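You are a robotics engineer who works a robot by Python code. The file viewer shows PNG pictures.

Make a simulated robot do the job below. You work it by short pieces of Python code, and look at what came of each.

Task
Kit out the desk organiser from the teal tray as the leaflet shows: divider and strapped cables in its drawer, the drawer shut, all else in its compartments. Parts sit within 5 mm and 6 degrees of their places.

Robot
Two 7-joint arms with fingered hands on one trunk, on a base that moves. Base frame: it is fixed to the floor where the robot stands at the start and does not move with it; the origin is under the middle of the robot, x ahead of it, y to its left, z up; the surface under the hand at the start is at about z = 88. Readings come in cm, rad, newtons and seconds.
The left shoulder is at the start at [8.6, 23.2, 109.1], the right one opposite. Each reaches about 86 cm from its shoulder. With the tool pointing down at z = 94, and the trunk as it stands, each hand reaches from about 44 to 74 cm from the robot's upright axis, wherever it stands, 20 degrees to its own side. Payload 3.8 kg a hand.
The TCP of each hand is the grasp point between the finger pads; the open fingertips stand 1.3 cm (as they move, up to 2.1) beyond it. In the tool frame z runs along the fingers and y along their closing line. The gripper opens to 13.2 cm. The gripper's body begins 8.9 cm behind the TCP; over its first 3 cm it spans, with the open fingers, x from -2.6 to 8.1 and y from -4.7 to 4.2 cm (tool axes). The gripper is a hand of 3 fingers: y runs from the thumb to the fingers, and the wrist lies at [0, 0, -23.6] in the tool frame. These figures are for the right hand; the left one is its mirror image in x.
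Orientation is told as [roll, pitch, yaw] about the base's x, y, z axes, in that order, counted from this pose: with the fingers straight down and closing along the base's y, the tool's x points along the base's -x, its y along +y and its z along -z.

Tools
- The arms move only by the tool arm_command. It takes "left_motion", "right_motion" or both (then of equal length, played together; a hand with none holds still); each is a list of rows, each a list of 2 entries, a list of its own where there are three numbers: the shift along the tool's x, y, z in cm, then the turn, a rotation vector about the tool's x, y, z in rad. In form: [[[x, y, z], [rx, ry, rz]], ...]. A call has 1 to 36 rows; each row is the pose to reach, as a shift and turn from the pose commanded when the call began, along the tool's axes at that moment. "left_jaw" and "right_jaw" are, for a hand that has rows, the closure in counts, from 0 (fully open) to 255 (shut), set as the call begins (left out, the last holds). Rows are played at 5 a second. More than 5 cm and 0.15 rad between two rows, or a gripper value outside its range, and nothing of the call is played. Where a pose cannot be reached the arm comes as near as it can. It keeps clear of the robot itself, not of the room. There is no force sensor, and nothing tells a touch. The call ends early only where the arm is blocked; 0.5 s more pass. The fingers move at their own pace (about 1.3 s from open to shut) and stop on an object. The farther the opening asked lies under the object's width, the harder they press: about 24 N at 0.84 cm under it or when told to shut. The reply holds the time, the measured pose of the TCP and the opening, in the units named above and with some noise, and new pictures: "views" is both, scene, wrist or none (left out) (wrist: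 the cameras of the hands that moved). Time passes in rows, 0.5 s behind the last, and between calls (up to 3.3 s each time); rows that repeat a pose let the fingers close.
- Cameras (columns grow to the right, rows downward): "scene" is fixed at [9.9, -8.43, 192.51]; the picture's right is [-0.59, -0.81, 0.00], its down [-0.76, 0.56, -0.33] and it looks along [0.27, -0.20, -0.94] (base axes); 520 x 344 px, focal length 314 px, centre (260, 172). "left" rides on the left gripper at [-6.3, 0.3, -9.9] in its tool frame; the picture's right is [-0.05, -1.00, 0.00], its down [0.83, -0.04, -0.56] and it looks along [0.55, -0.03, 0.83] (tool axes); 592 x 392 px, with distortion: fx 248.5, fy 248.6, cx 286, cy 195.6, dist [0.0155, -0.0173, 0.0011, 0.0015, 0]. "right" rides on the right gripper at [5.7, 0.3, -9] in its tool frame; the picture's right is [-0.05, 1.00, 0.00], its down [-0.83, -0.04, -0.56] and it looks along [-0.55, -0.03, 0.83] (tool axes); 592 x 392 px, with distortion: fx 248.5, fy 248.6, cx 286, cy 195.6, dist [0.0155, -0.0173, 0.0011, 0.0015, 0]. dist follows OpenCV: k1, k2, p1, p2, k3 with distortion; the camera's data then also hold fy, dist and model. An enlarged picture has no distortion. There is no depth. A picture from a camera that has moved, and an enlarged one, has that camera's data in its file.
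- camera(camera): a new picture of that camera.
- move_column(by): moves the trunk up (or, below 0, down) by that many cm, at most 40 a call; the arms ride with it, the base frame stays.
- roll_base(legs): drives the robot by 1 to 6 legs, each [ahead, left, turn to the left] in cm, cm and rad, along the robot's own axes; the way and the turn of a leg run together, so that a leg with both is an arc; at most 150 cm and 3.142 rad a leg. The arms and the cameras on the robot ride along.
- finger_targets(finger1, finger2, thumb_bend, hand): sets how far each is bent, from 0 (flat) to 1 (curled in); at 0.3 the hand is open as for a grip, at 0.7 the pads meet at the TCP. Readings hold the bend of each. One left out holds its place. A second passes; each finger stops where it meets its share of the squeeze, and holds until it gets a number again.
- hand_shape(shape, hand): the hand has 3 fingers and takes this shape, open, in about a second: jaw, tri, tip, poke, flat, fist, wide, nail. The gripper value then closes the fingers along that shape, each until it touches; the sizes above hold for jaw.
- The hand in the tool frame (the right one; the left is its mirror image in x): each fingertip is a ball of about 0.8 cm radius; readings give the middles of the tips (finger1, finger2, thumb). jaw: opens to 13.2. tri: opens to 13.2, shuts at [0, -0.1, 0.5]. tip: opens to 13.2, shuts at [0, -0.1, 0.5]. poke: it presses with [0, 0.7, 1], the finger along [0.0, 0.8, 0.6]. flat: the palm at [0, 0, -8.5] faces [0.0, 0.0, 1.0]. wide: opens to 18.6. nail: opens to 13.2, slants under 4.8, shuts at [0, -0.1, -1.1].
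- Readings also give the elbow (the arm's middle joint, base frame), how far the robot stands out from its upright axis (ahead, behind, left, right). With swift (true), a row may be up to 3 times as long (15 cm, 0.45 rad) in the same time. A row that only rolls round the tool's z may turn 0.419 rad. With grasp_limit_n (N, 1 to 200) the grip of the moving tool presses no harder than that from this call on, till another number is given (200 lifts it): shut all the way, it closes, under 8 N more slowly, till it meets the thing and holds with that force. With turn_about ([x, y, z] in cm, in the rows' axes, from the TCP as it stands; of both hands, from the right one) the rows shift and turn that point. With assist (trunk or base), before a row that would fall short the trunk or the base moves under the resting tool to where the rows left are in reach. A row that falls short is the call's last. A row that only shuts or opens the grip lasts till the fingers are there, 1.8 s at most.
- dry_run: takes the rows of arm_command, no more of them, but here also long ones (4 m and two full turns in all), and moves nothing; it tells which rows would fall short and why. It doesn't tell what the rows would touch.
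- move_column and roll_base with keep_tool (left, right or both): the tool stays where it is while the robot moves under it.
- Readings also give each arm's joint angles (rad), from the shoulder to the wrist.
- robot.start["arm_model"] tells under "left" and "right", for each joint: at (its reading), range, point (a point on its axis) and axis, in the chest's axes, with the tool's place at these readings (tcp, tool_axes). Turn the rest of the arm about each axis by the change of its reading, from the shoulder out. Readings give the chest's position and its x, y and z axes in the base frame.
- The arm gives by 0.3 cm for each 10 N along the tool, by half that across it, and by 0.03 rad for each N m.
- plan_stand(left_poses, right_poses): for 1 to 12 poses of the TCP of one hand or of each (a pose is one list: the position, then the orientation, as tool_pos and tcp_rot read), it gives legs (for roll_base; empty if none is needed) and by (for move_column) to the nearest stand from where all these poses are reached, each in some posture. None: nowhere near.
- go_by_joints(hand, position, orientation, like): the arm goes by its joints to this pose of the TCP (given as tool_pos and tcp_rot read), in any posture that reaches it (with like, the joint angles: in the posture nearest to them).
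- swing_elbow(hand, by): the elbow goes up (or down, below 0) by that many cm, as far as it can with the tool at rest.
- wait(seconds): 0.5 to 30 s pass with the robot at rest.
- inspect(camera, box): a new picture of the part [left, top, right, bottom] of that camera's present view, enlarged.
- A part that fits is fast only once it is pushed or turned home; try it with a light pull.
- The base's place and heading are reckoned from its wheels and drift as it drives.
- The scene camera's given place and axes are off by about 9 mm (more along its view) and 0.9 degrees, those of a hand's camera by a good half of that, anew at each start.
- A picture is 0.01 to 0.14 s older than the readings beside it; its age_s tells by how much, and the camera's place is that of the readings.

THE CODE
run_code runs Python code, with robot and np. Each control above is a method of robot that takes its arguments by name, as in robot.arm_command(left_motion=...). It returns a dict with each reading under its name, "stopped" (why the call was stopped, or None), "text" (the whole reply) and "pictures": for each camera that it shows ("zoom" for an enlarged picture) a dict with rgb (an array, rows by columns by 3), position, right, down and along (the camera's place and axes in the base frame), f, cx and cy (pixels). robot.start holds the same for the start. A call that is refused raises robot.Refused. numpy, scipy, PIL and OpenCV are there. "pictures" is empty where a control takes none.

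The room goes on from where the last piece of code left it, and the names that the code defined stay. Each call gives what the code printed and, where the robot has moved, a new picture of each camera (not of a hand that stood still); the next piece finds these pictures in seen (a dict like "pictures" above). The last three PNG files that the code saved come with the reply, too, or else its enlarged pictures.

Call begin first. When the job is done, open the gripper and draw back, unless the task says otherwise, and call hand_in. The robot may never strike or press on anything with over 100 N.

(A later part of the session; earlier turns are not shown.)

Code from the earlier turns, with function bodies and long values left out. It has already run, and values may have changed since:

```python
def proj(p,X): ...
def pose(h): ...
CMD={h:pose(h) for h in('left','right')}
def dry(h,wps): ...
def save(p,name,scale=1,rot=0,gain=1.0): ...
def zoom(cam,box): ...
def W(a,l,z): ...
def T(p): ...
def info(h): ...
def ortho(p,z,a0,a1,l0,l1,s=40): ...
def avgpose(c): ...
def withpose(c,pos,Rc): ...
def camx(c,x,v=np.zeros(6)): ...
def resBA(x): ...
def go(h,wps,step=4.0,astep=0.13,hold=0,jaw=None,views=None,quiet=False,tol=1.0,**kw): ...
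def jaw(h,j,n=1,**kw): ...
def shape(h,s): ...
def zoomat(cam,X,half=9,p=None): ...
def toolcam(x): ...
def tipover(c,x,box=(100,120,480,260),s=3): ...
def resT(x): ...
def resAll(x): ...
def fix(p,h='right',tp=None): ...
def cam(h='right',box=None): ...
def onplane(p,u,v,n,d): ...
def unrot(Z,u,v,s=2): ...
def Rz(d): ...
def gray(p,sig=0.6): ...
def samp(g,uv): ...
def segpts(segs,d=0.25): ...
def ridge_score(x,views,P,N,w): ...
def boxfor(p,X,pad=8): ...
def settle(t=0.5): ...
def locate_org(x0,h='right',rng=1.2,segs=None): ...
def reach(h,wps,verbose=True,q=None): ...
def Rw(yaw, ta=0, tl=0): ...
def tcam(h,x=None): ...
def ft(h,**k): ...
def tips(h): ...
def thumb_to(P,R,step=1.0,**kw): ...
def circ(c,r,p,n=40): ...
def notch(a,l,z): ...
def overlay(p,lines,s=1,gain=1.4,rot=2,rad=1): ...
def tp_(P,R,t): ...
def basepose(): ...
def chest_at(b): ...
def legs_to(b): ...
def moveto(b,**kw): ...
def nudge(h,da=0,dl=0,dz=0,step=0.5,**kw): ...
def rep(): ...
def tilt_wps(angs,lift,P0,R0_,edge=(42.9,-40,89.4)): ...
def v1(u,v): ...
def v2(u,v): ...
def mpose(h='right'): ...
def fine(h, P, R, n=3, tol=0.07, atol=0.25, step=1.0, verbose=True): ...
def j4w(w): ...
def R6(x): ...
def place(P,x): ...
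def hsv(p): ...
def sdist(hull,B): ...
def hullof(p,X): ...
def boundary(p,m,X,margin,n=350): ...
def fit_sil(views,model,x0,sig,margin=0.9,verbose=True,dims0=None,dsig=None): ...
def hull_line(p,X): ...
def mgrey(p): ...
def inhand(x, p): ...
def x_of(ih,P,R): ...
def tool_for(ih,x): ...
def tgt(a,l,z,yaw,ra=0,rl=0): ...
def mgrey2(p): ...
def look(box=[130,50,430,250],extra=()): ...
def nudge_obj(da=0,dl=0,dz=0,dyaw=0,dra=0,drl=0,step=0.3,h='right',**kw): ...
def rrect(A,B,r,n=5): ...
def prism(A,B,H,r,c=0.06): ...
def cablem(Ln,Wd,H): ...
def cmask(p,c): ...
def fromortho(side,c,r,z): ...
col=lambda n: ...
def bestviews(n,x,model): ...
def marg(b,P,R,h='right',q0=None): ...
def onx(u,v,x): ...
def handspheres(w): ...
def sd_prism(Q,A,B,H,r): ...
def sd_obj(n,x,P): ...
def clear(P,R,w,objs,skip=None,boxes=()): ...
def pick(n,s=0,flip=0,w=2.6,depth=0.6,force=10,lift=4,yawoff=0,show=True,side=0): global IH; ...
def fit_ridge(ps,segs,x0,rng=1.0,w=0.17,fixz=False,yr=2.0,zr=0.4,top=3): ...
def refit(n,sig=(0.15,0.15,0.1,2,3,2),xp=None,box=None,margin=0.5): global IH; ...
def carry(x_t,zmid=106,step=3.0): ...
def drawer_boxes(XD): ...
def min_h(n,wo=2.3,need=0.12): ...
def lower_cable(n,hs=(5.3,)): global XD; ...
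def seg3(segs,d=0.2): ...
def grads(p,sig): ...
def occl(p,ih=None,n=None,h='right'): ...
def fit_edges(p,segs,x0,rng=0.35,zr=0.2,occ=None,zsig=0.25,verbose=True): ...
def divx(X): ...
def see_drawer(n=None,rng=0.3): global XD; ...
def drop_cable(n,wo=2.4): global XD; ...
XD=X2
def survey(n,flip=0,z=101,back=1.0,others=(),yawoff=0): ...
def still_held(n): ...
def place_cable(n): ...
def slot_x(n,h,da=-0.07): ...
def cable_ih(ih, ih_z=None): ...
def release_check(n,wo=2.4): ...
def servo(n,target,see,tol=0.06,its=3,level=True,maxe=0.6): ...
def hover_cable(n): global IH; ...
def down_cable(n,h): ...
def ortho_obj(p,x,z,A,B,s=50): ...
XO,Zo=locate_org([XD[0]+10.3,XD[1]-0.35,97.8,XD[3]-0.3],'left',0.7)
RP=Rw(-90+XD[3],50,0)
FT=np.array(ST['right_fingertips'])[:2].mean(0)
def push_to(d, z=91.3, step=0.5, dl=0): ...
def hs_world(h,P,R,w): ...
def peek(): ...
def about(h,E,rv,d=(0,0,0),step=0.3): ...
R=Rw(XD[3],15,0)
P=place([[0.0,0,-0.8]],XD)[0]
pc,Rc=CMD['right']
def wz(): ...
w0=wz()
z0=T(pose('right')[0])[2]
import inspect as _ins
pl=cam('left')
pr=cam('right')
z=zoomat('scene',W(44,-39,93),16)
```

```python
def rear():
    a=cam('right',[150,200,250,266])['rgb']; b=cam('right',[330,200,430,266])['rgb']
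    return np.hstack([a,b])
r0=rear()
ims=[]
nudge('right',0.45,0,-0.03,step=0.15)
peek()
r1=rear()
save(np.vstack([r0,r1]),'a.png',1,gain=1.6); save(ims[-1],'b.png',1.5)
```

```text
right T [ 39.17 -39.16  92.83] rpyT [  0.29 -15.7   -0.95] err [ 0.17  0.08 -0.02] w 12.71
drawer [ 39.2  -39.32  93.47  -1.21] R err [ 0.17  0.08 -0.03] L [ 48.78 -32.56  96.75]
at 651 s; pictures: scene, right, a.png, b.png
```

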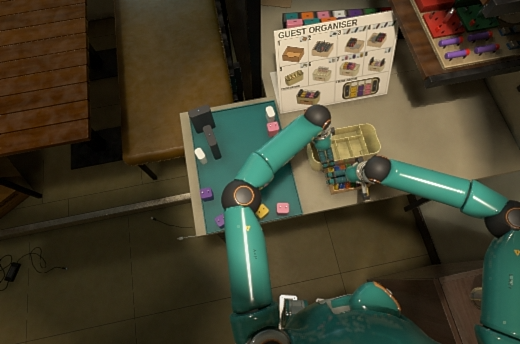

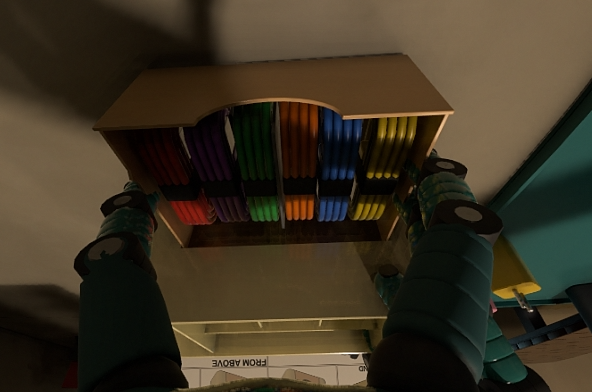

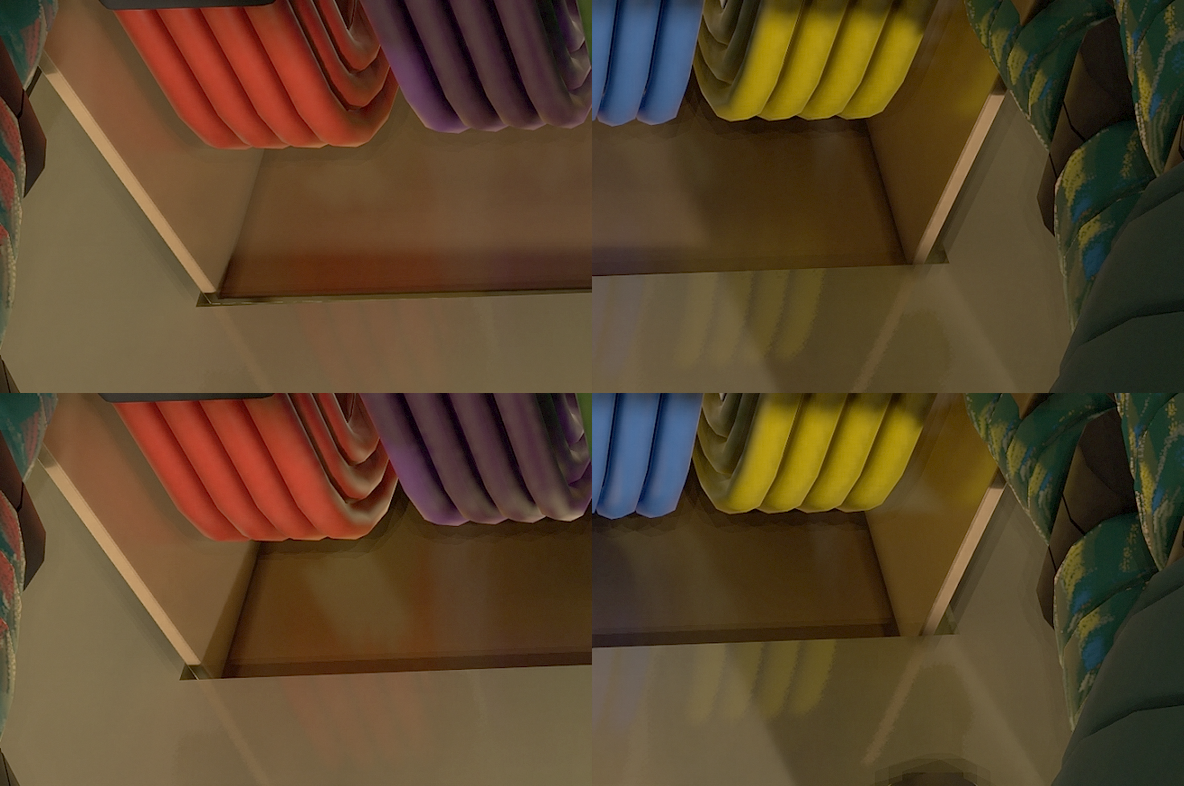

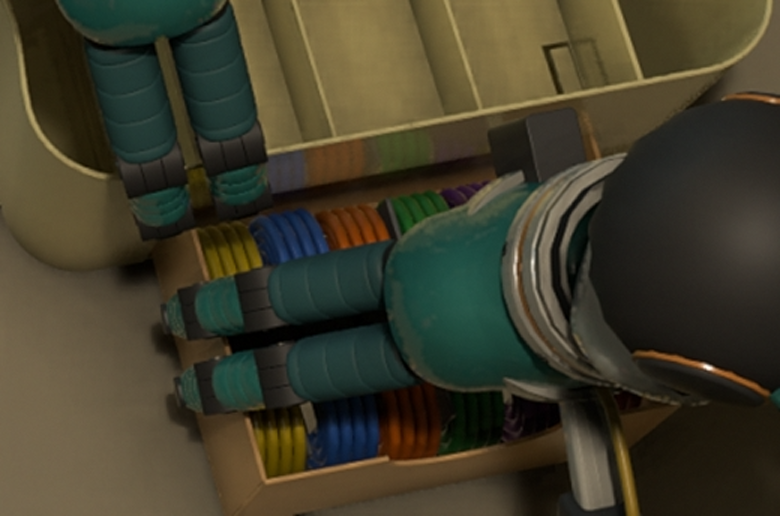

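```python
nudge('right',0.6,0,0,step=0.15)
peek()
r2=rear()
save(np.vstack([r1,r2]),'a.png',1,gain=1.6); save(ims[-1],'b.png',1.5); save(cam('left'),'c.png',2)
```

```text
right T [ 39.63 -39.32  92.86] rpyT [  0.29 -15.81  -0.84] err [ 0.03 -0.08  0.01] w 12.71
drawer [ 39.68 -39.39  93.5   -1.08] R err [ 0.02 -0.08 -0.  ] L [ 48.78 -32.56  96.75]
at 652 s; pictures: scene, right, a.png, b.png, c.png
```

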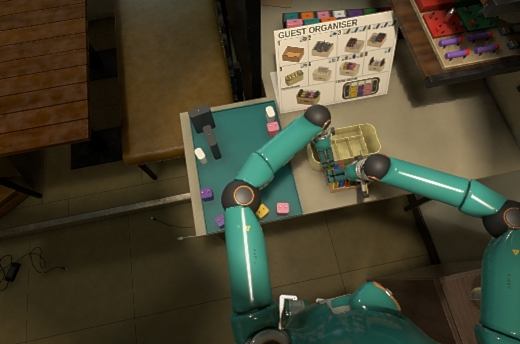

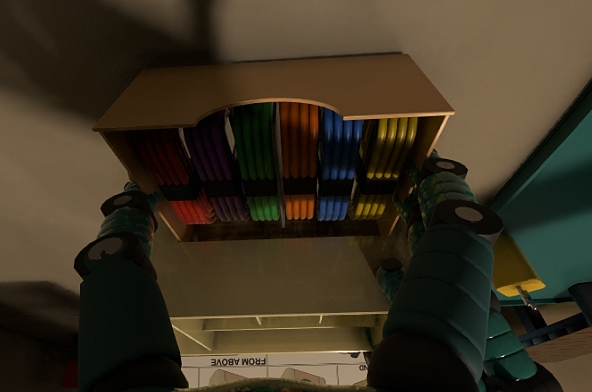

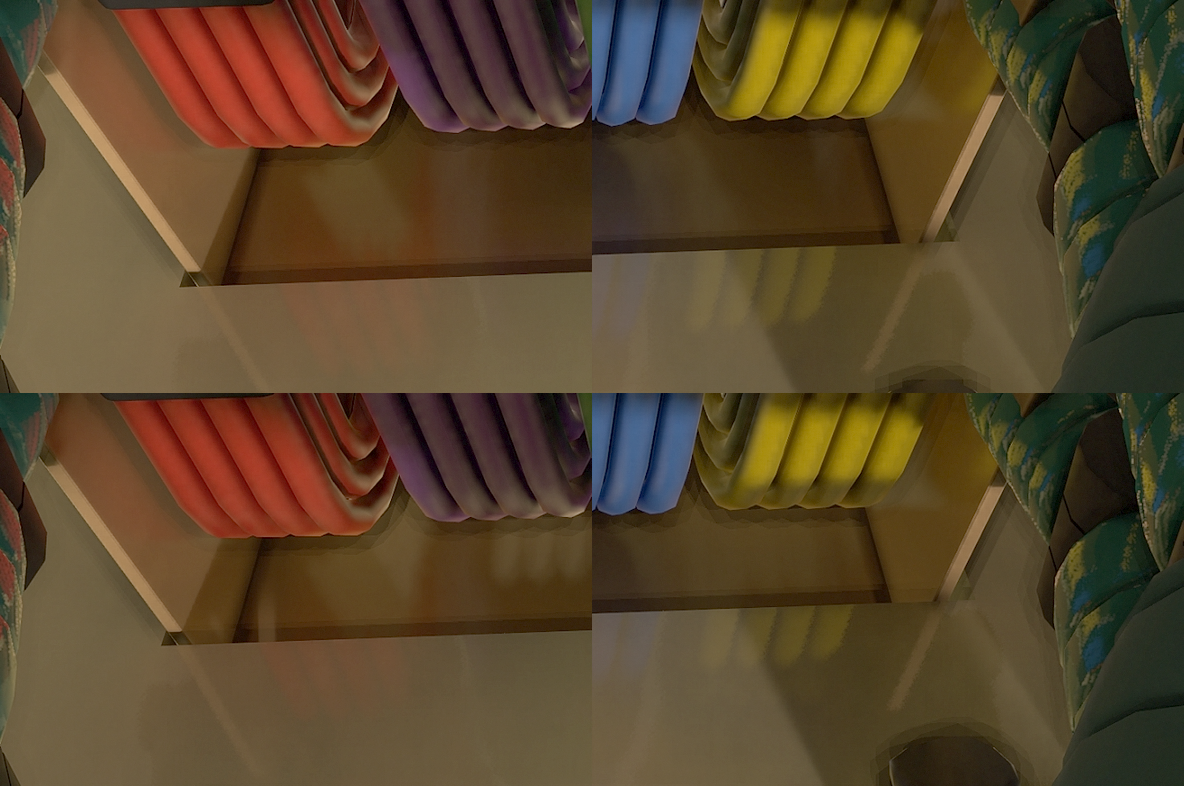

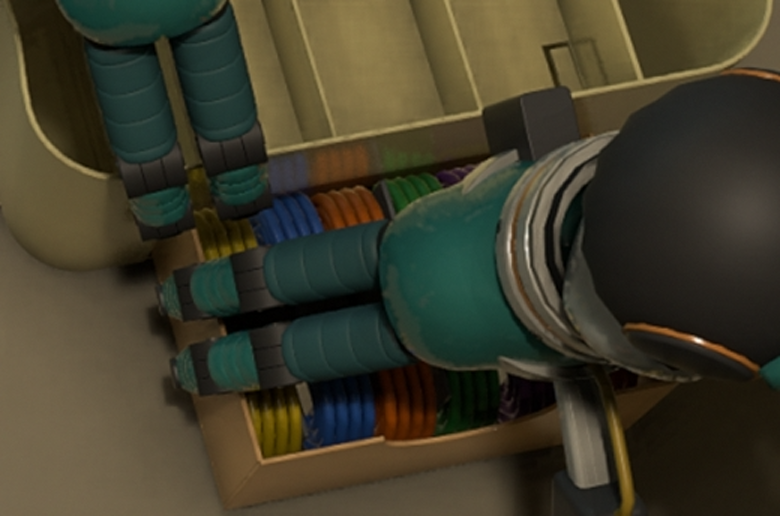

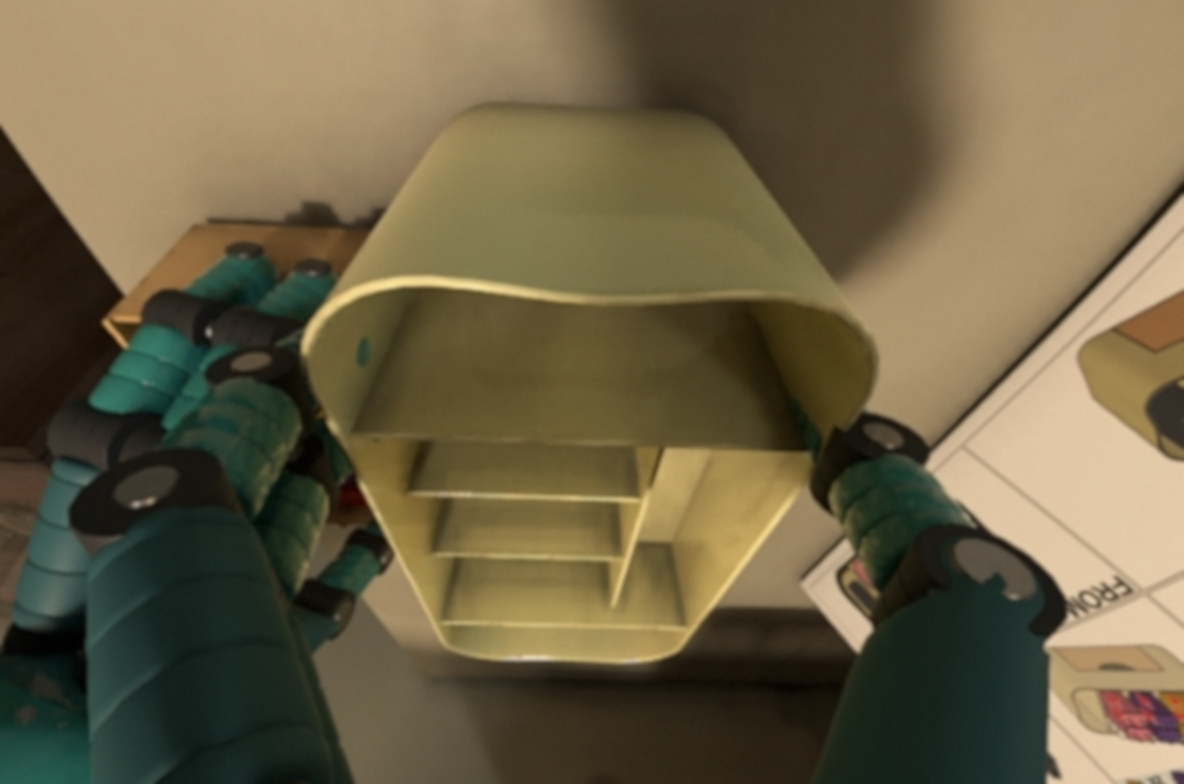

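```python
nudge('right',0.3,0,-0.1,step=0.15)
nudge('right',0,0,-0.15,step=0.15)
peek()
jaw('right',45,3)
peek()
p,R=CMD['right']
go('right',[(p-R[:,2]*3+W(-0.3,0,0),R,1.0),(p-R[:,2]*9+W(-1,0,0),R,2.0)])
peek()
save(ims[-1],'b.png',1.5); print(FT, RP)
```

```text
right T [ 39.85 -39.21  92.82] rpyT [  0.29 -15.87  -0.95] err [-0.05  0.02  0.07] w 12.71
right T [ 39.81 -39.31  92.68] rpyT [  0.29 -15.87  -0.95] err [-0.09 -0.07  0.08] w 12.7
drawer [ 39.95 -39.43  93.3   -1.24] R err [-0.1  -0.07  0.07] L [ 48.77 -32.57  96.75]
right T [ 39.77 -39.37  92.66] rpyT [  0.29 -15.87  -0.95] err [-0.13 -0.14  0.06] w 15.29
drawer [ 39.93 -39.53  93.17  -0.79] R err [-0.13 -0.15  0.08] L [ 48.61 -32.67  96.74]
right T [ 36.42 -39.34 101.51] rpyT [  0.29 -15.81  -1.01] err [-0.03 -0.1   0.25] w 15.29
drawer [ 39.95 -39.4   93.25  -0.66] R err [-0.03 -0.09  0.23] L [ 48.61 -32.67  96.74]
[-0.02  0.12  0.47] [[ 0.44  0.57  0.69]
 [ 0.9  -0.3  -0.32]
 [ 0.02  0.77 -0.64]]
at 659 s; pictures: scene, right, b.png
```

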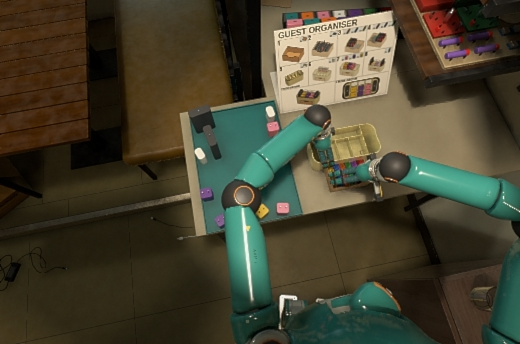

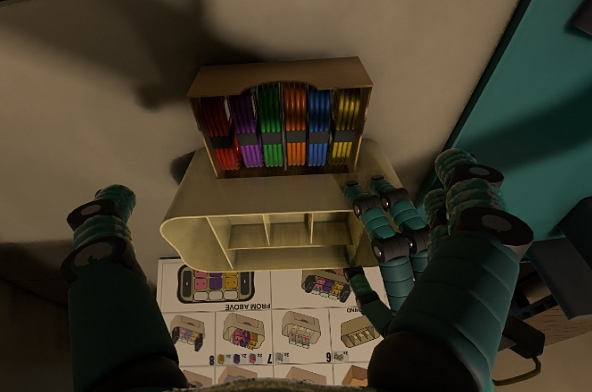

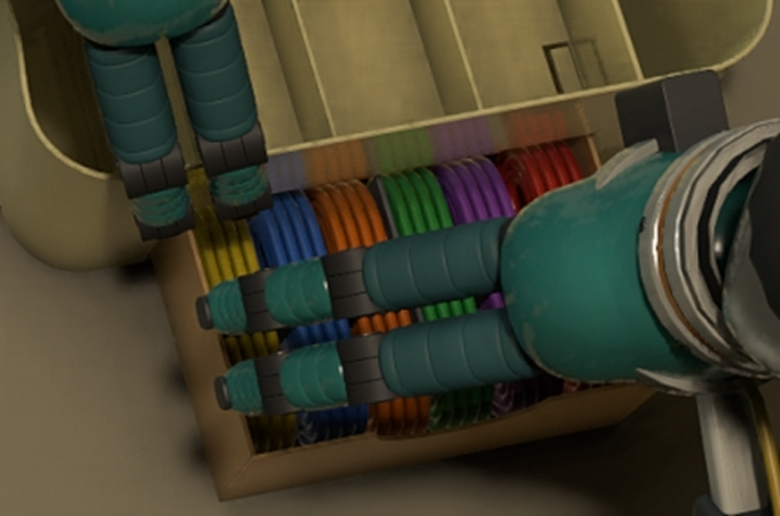

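```python
p,R=CMD['right']
go('right',[(W(31,-40,104),R,3.0)])
shape('right','jaw'); jaw('right',255,2)
XD0=XD.copy(); XD0[3]=-1.0
RP=Rw(-90+XD0[3],50,0)
P=place([[-8,0,0]],XD0)[0]
wps=[(W(31,-39.4,101),RP,3.0),(np.r_[P[:2],93]-RP@FT,RP,2.0)]
print(dry('right',wps))
go('right',wps)
push_to(-7)
info('right')
save(zoomat('scene',W(40,-39,92),12),'b.png',1.5)
```

```text
right T [ 30.9  -40.01 104.09] rpyT [  0.23 -15.87  -1.01] err [-0.1  -0.01  0.09] w 15.29
right T [ 30.91 -40.02 104.08] rpyT [  0.23 -15.76  -1.01] err [-0.09 -0.02  0.08] w 0.03
every row is in reach
right fingertips at the last pose, as now bent (base frame): [[12.9, -47.9, 93.1], [11.8, -50.1, 93.2], [11.9, -48.8, 92.9]]
{'stopped': None, 'text': 'every row is in reach\nright fingertips at the last pose, as now bent (base frame): [[12.9, -47.9, 93.1], [11.8, -50.1, 93.2], [11.9, -48.8, 92.9]]', 'every row is in reach': '', 'right fingertips at the last pose, as now bent (base frame)': [[12.9, -47.9, 93.1], [11.8, -50.1, 93.2], [11.9, -48.8, 92.9]], 'pictures': {}}
right T [ 31.53 -39.18  93.49] rpyT [ 49.96   0.8  -90.79] err [0.02 0.05 0.28] w 0.03
right T [ 32.47 -39.25  91.7 ] rpyT [ 49.85   0.74 -90.68] w 0.03 q [1.438, 0.789, -1.525, 2.199, 0.368, -1.326, 1.669] elb [  7.6  -67.6  114.21]
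at 672 s; pictures: scene, right, b.png
```

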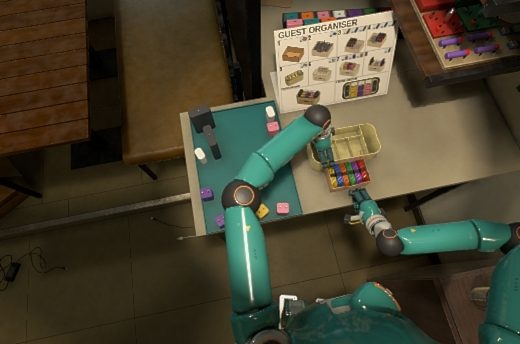

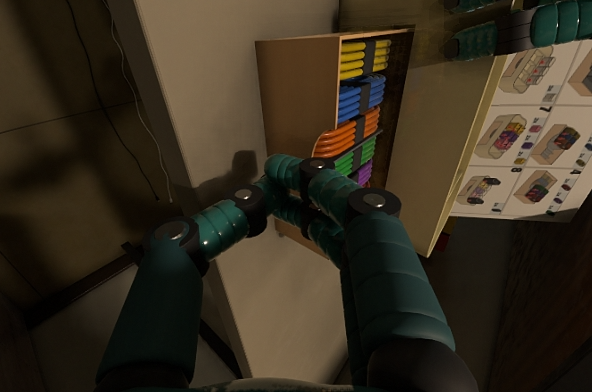

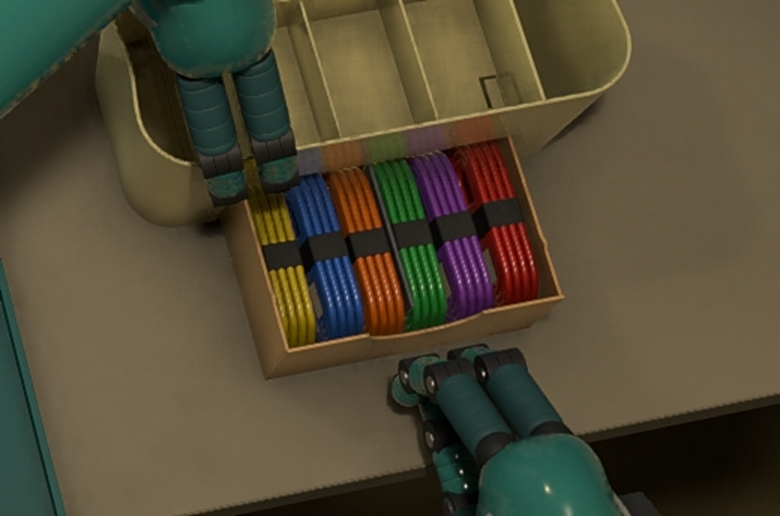

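```python
ims=[]
def pk():
    settle(); print('R err',T(pose('right')[0]-CMD['right'][0]),'R',T(pose('right')[0]),'L',T(pose('left')[0])); ims.append(zoom('scene',ZB)['rgb'])
p=robot.camera(camera='scene')['pictures']['scene']; u,v=proj(p,W(44,-39.5,93))[0]; ZB=[u-52,v-34,u+52,v+35]
pk()
push_to(-4.6,step=0.3); pk()
push_to(-3.4,step=0.3); pk()
save(np.vstack([np.hstack(ims[:2]),np.hstack([ims[2],ims[2]*0])]),'b.png',1.2)
```

```text
R err [-0.04  0.02  0.23] R [ 32.47 -39.23  91.74] L [ 48.58 -32.67  96.72]
R err [-0.03 -0.05  0.04] R [ 34.89 -39.34  91.55] L [ 48.58 -32.67  96.72]
R err [ 0.01  0.05 -0.06] R [ 36.13 -39.26  91.45] L [ 48.58 -32.67  96.72]
at 678 s; pictures: scene, right, b.png
```

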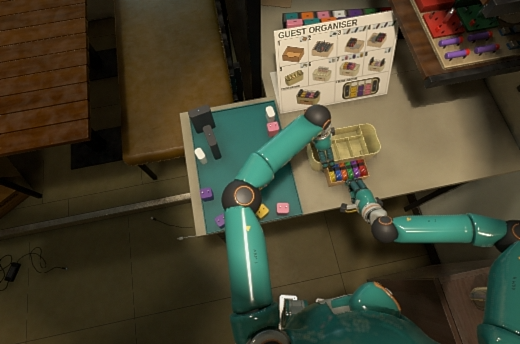

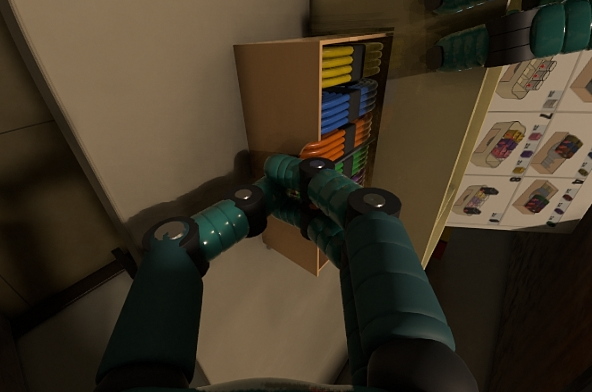

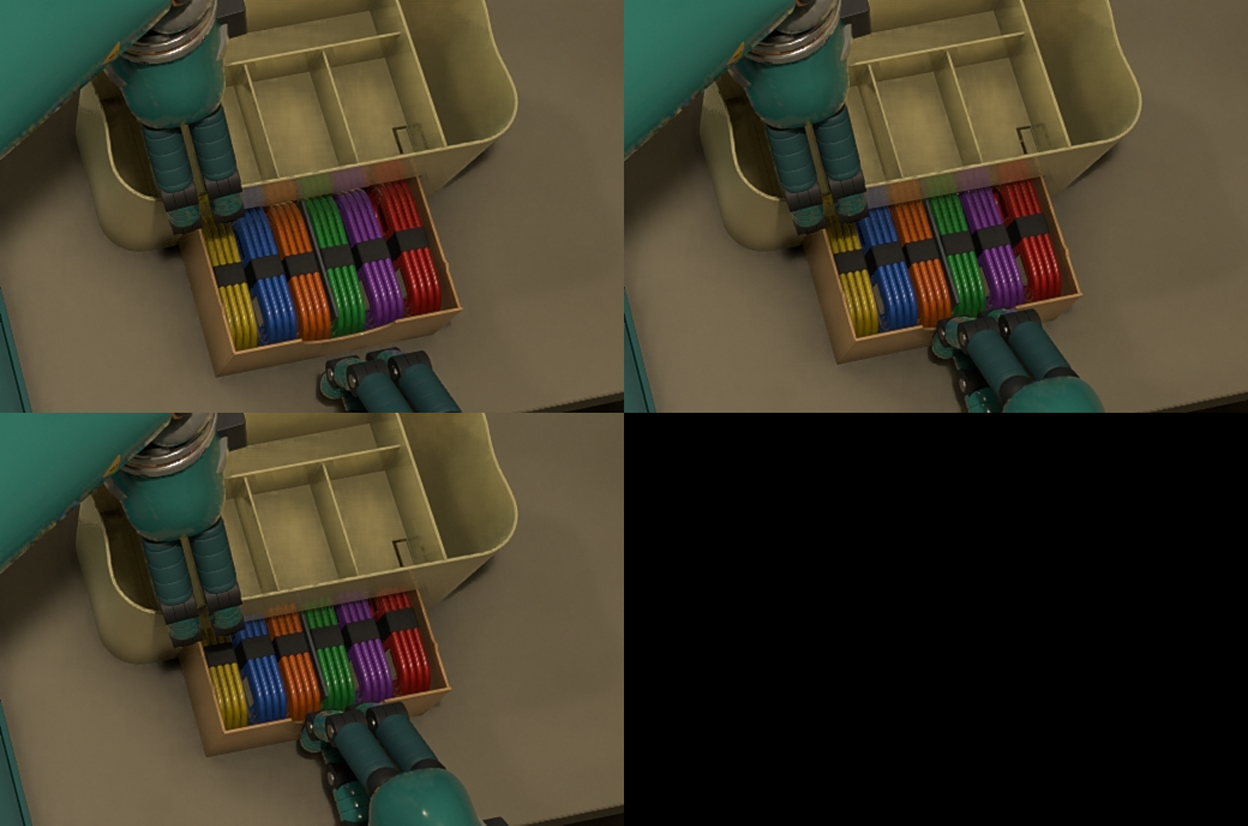

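```python
ims=[]
push_to(-1.4,step=0.4); pk()
push_to(0.3,step=0.4); pk()
push_to(1.4,step=0.3); pk()
save(np.vstack([np.hstack(ims[:2]),np.hstack([ims[2],ims[2]*0])]),'b.png',1.2); save(cam('left'),'c.png',2); save(cam('right'),'d.png',2)
```

```text
R err [-0.02  0.12  0.16] R [ 38.1  -39.22  91.67] L [ 48.58 -32.67  96.72]
R err [-0.07  0.07  0.07] R [ 39.75 -39.31  91.58] L [ 48.59 -32.67  96.72]
R err [-0.1   0.04  0.07] R [ 40.82 -39.36  91.58] L [ 48.59 -32.67  96.72]
at 683 s; pictures: scene, right, b.png, c.png, d.png
```

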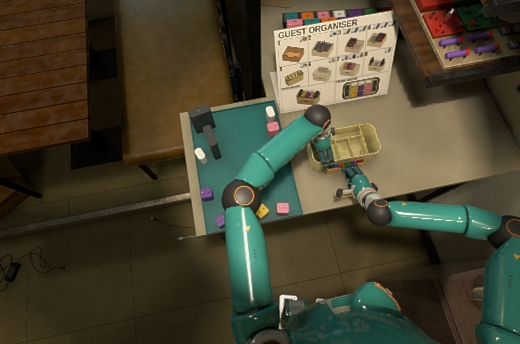

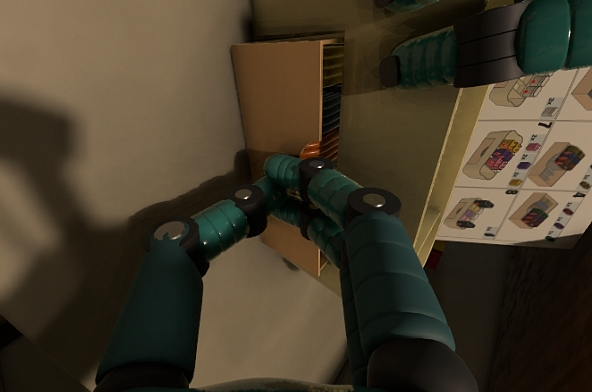

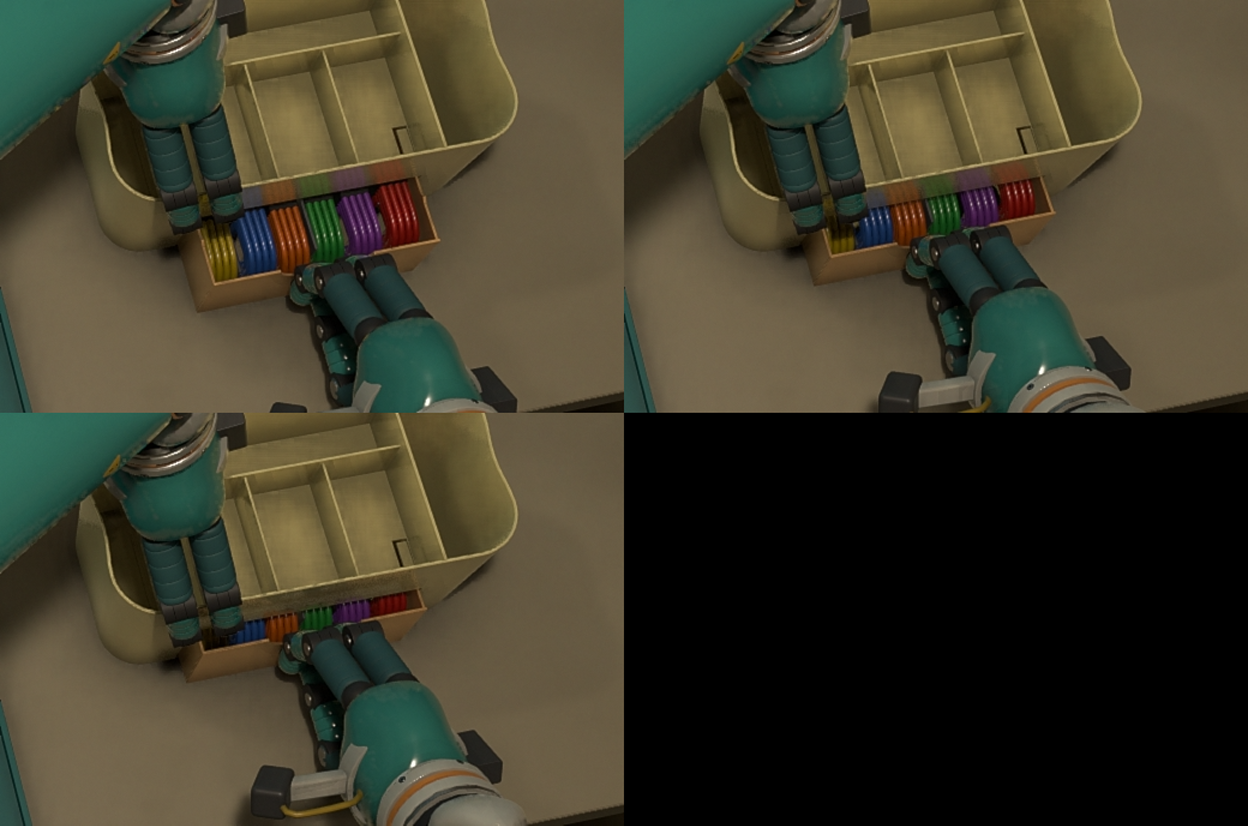

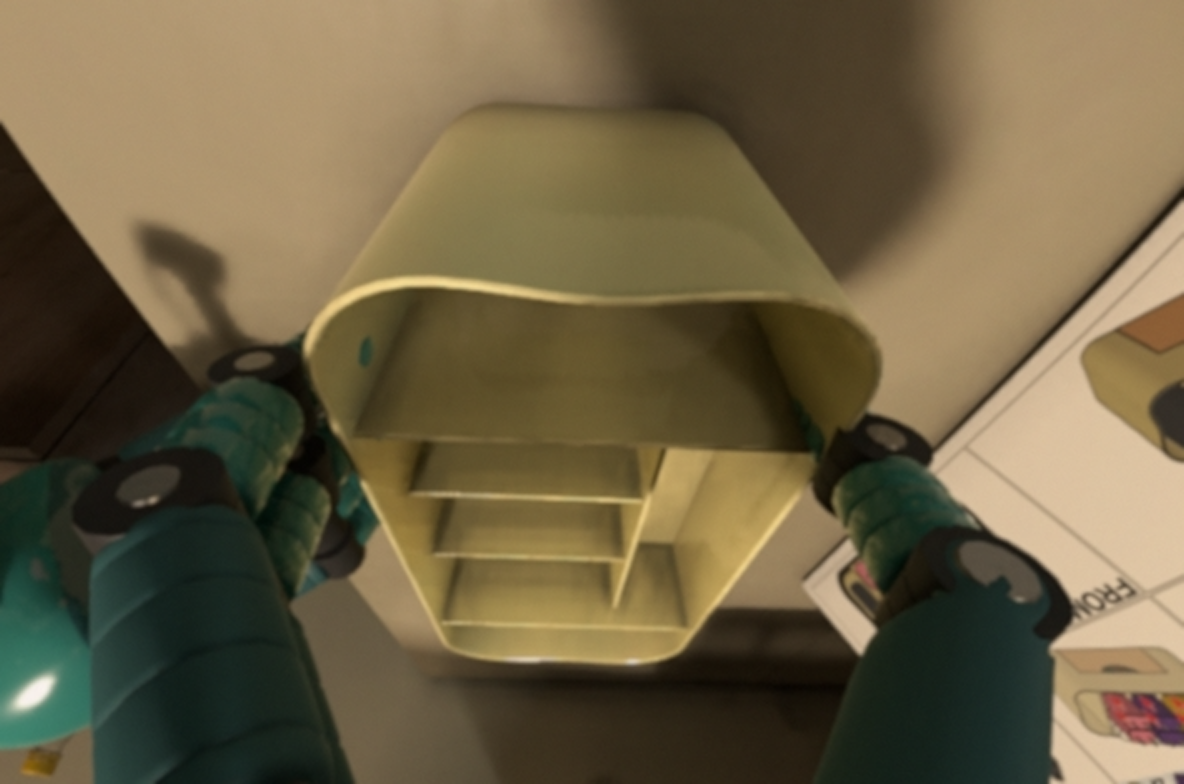

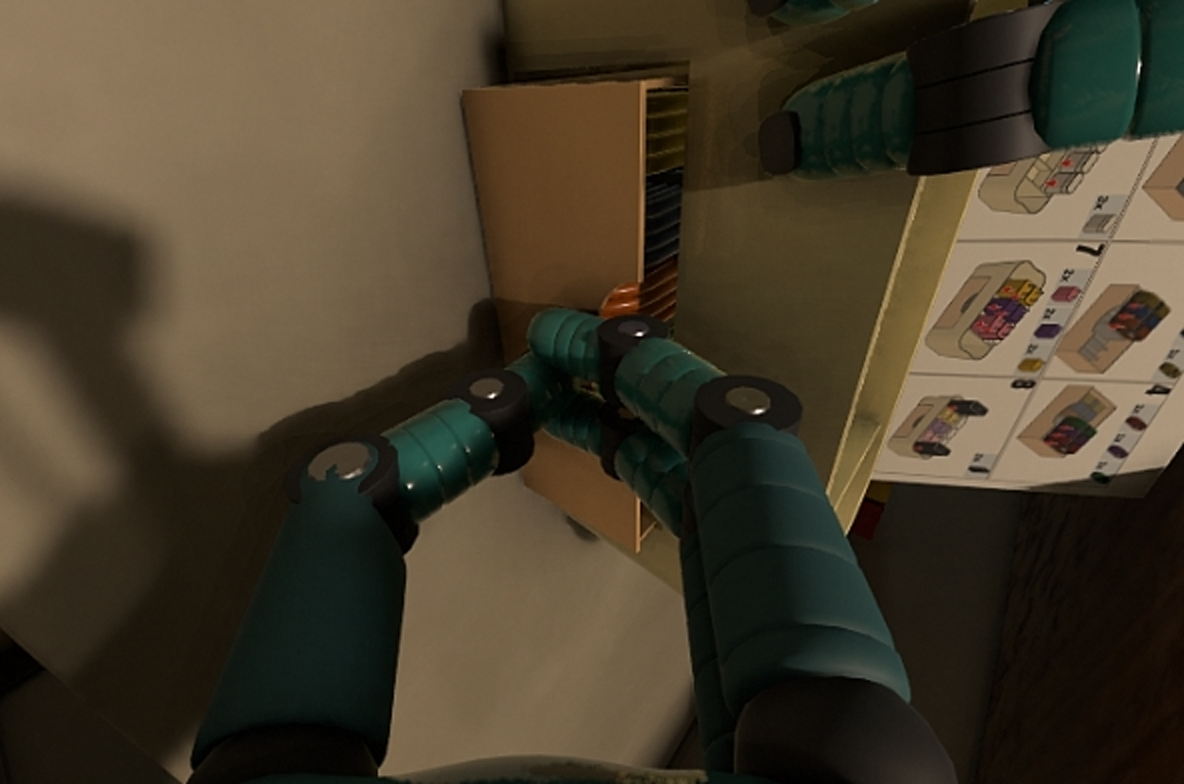

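```python
ims=[]; cs=[]
def corner(): cs.append(cam('right',[215,15,365,114])['rgb'])
corner()
for d in (1.8,2.1,2.35):
    push_to(d,step=0.15); pk(); corner()
save(np.vstack([np.hstack(ims[:2]),np.hstack([ims[2],ims[2]*0])]),'b.png',1.2); save(np.vstack([np.hstack(cs[:2]),np.hstack(cs[2:])]),'c.png',1,gain=1.5)
```

```text
R err [-0.02  0.06  0.14] R [ 41.3  -39.34  91.65] L [ 48.59 -32.67  96.72]
R err [-0.04  0.02  0.08] R [ 41.57 -39.39  91.59] L [ 48.59 -32.67  96.72]
R err [-0.02 -0.04  0.12] R [ 41.84 -39.45  91.63] L [ 48.59 -32.67  96.72]
at 687 s; pictures: scene, right, b.png, c.png
```

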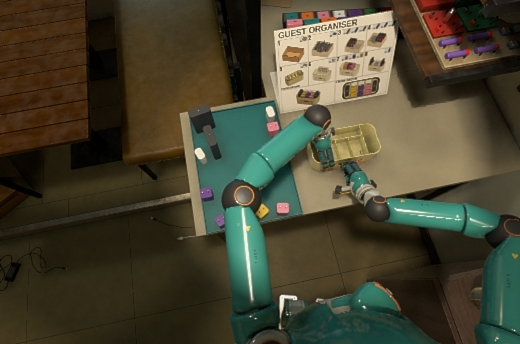

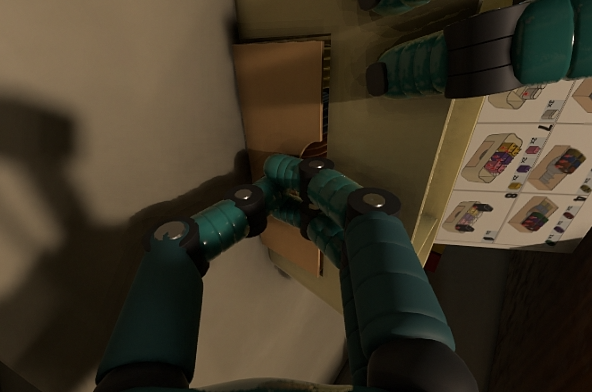

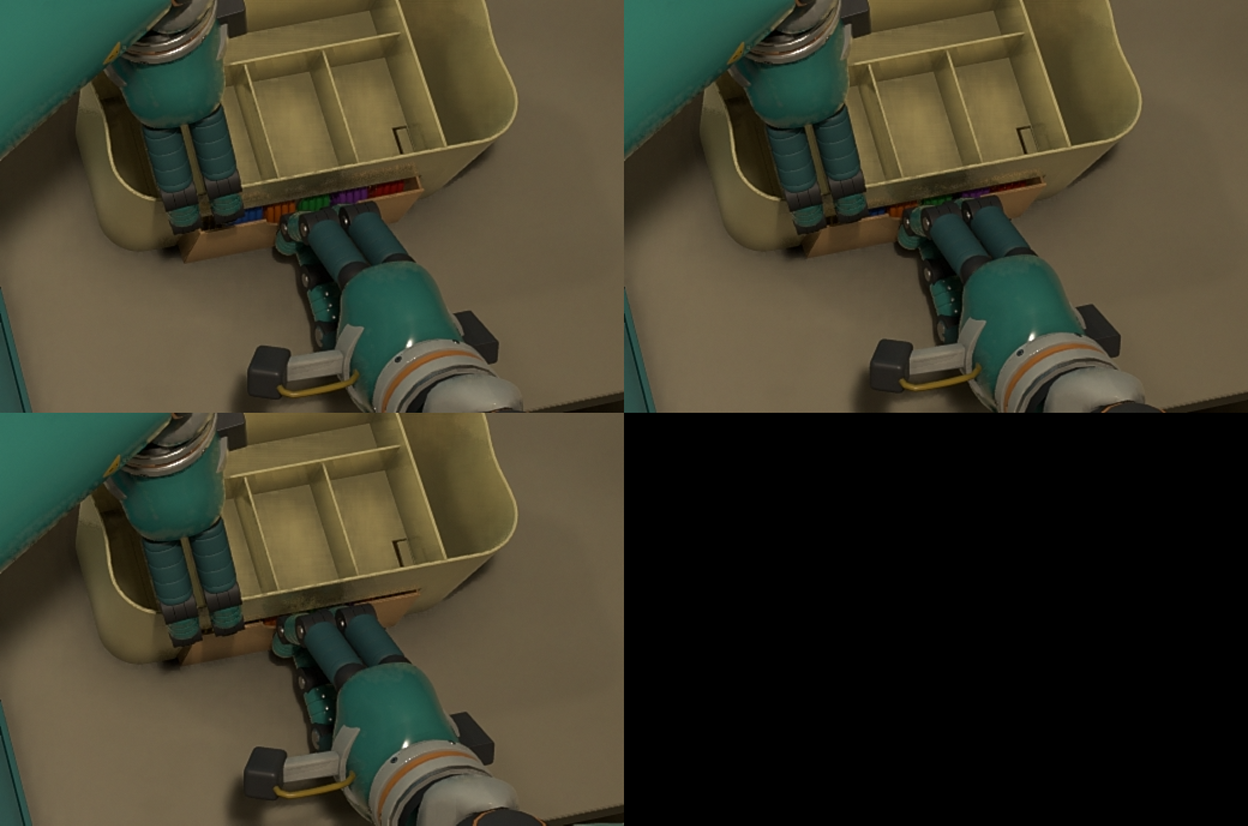

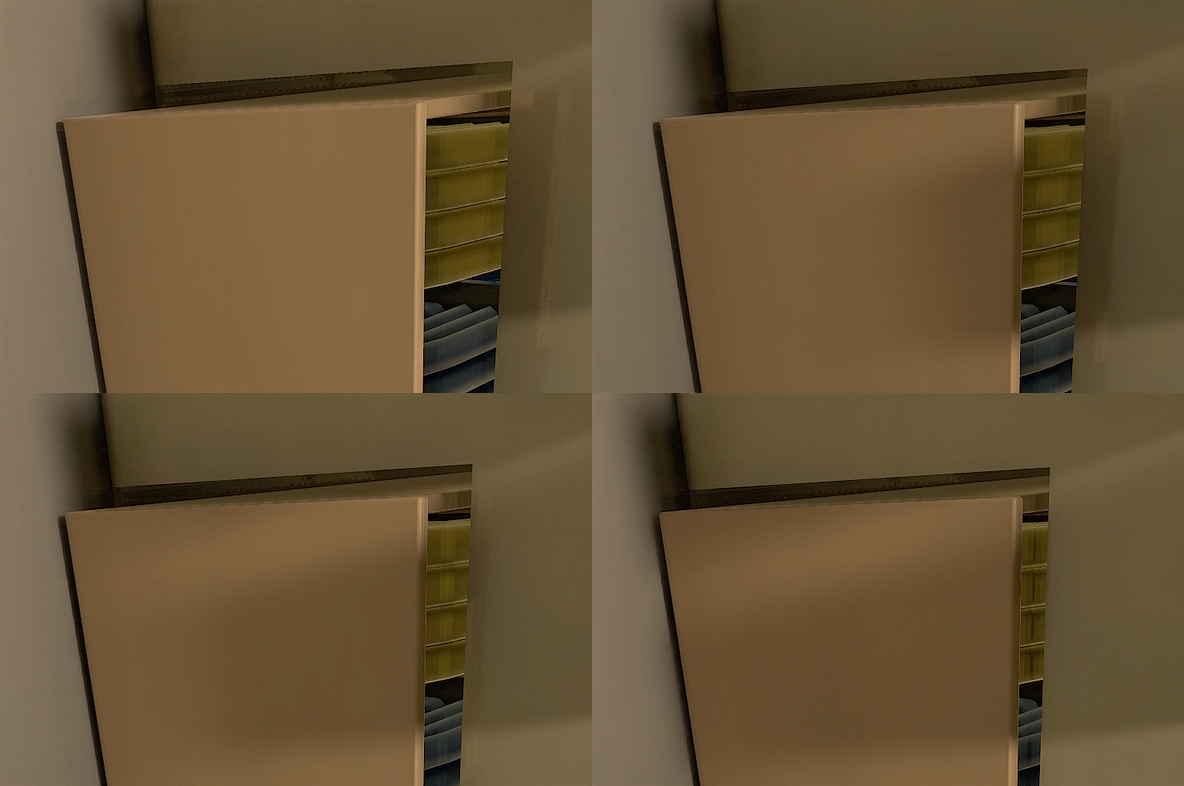

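```python
ims=[]; cs=[]
for d in (2.55,2.75):
    push_to(d,step=0.1); pk(); corner()
save(np.hstack(ims[:2]),'b.png',1.2); save(np.hstack(cs[:2]),'c.png',1,gain=1.5)
```

```text
R err [-0.01  0.01  0.09] R [ 42.06 -39.41  91.6 ] L [ 48.6  -32.66  96.72]
R err [-0.14  0.    0.14] R [ 42.13 -39.42  91.65] L [ 48.64 -32.63  96.72]
at 689 s; pictures: scene, b.png, c.png
```

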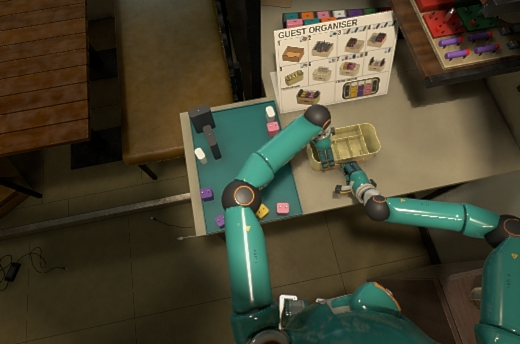

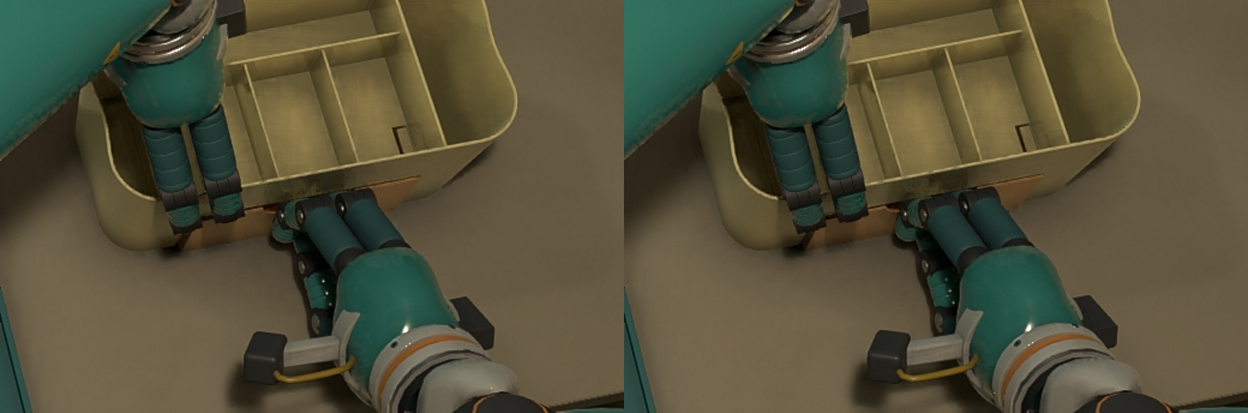

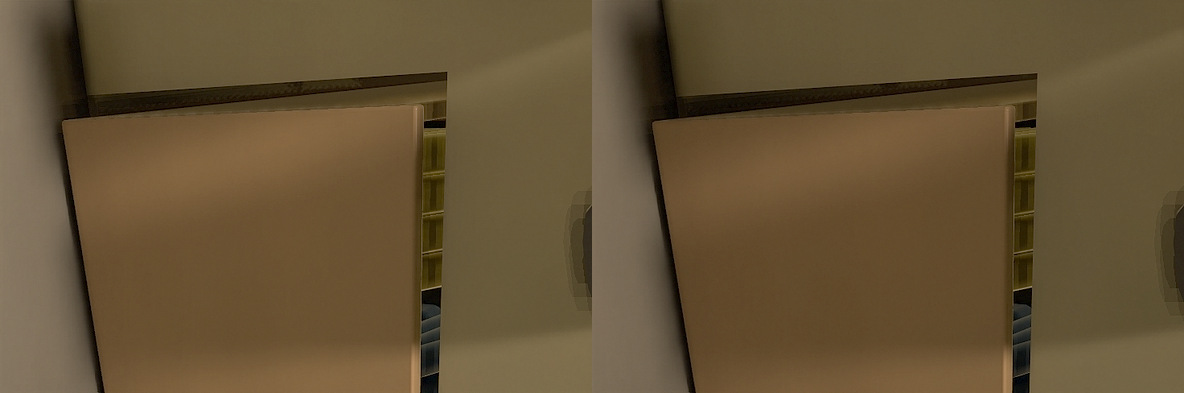

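```python
push_to(-0.5,step=1.0)
P=place([[-3,0,0]],XD0)[0]
go('right',[(np.r_[P[:2],95]-RP@FT,RP,1.5)])
settle()
z=zoomat('scene',W(43.5,-39.4,93),6.5)
p=cam('right')
a=cam('right',boxfor(p,np.array([W(43.3,-39.4+s*7.5,zz) for s in(-1,1) for zz in(88,98)]),8))
save(z,'a.png',2,gain=1.4); save(a,'b.png',2,gain=1.5)
```

```text
right T [ 36.64 -39.23  95.32] rpyT [ 49.9    0.86 -90.68] err [0.13 0.09 0.11] w 0.03
at 692 s; pictures: scene, right, a.png, b.png
```

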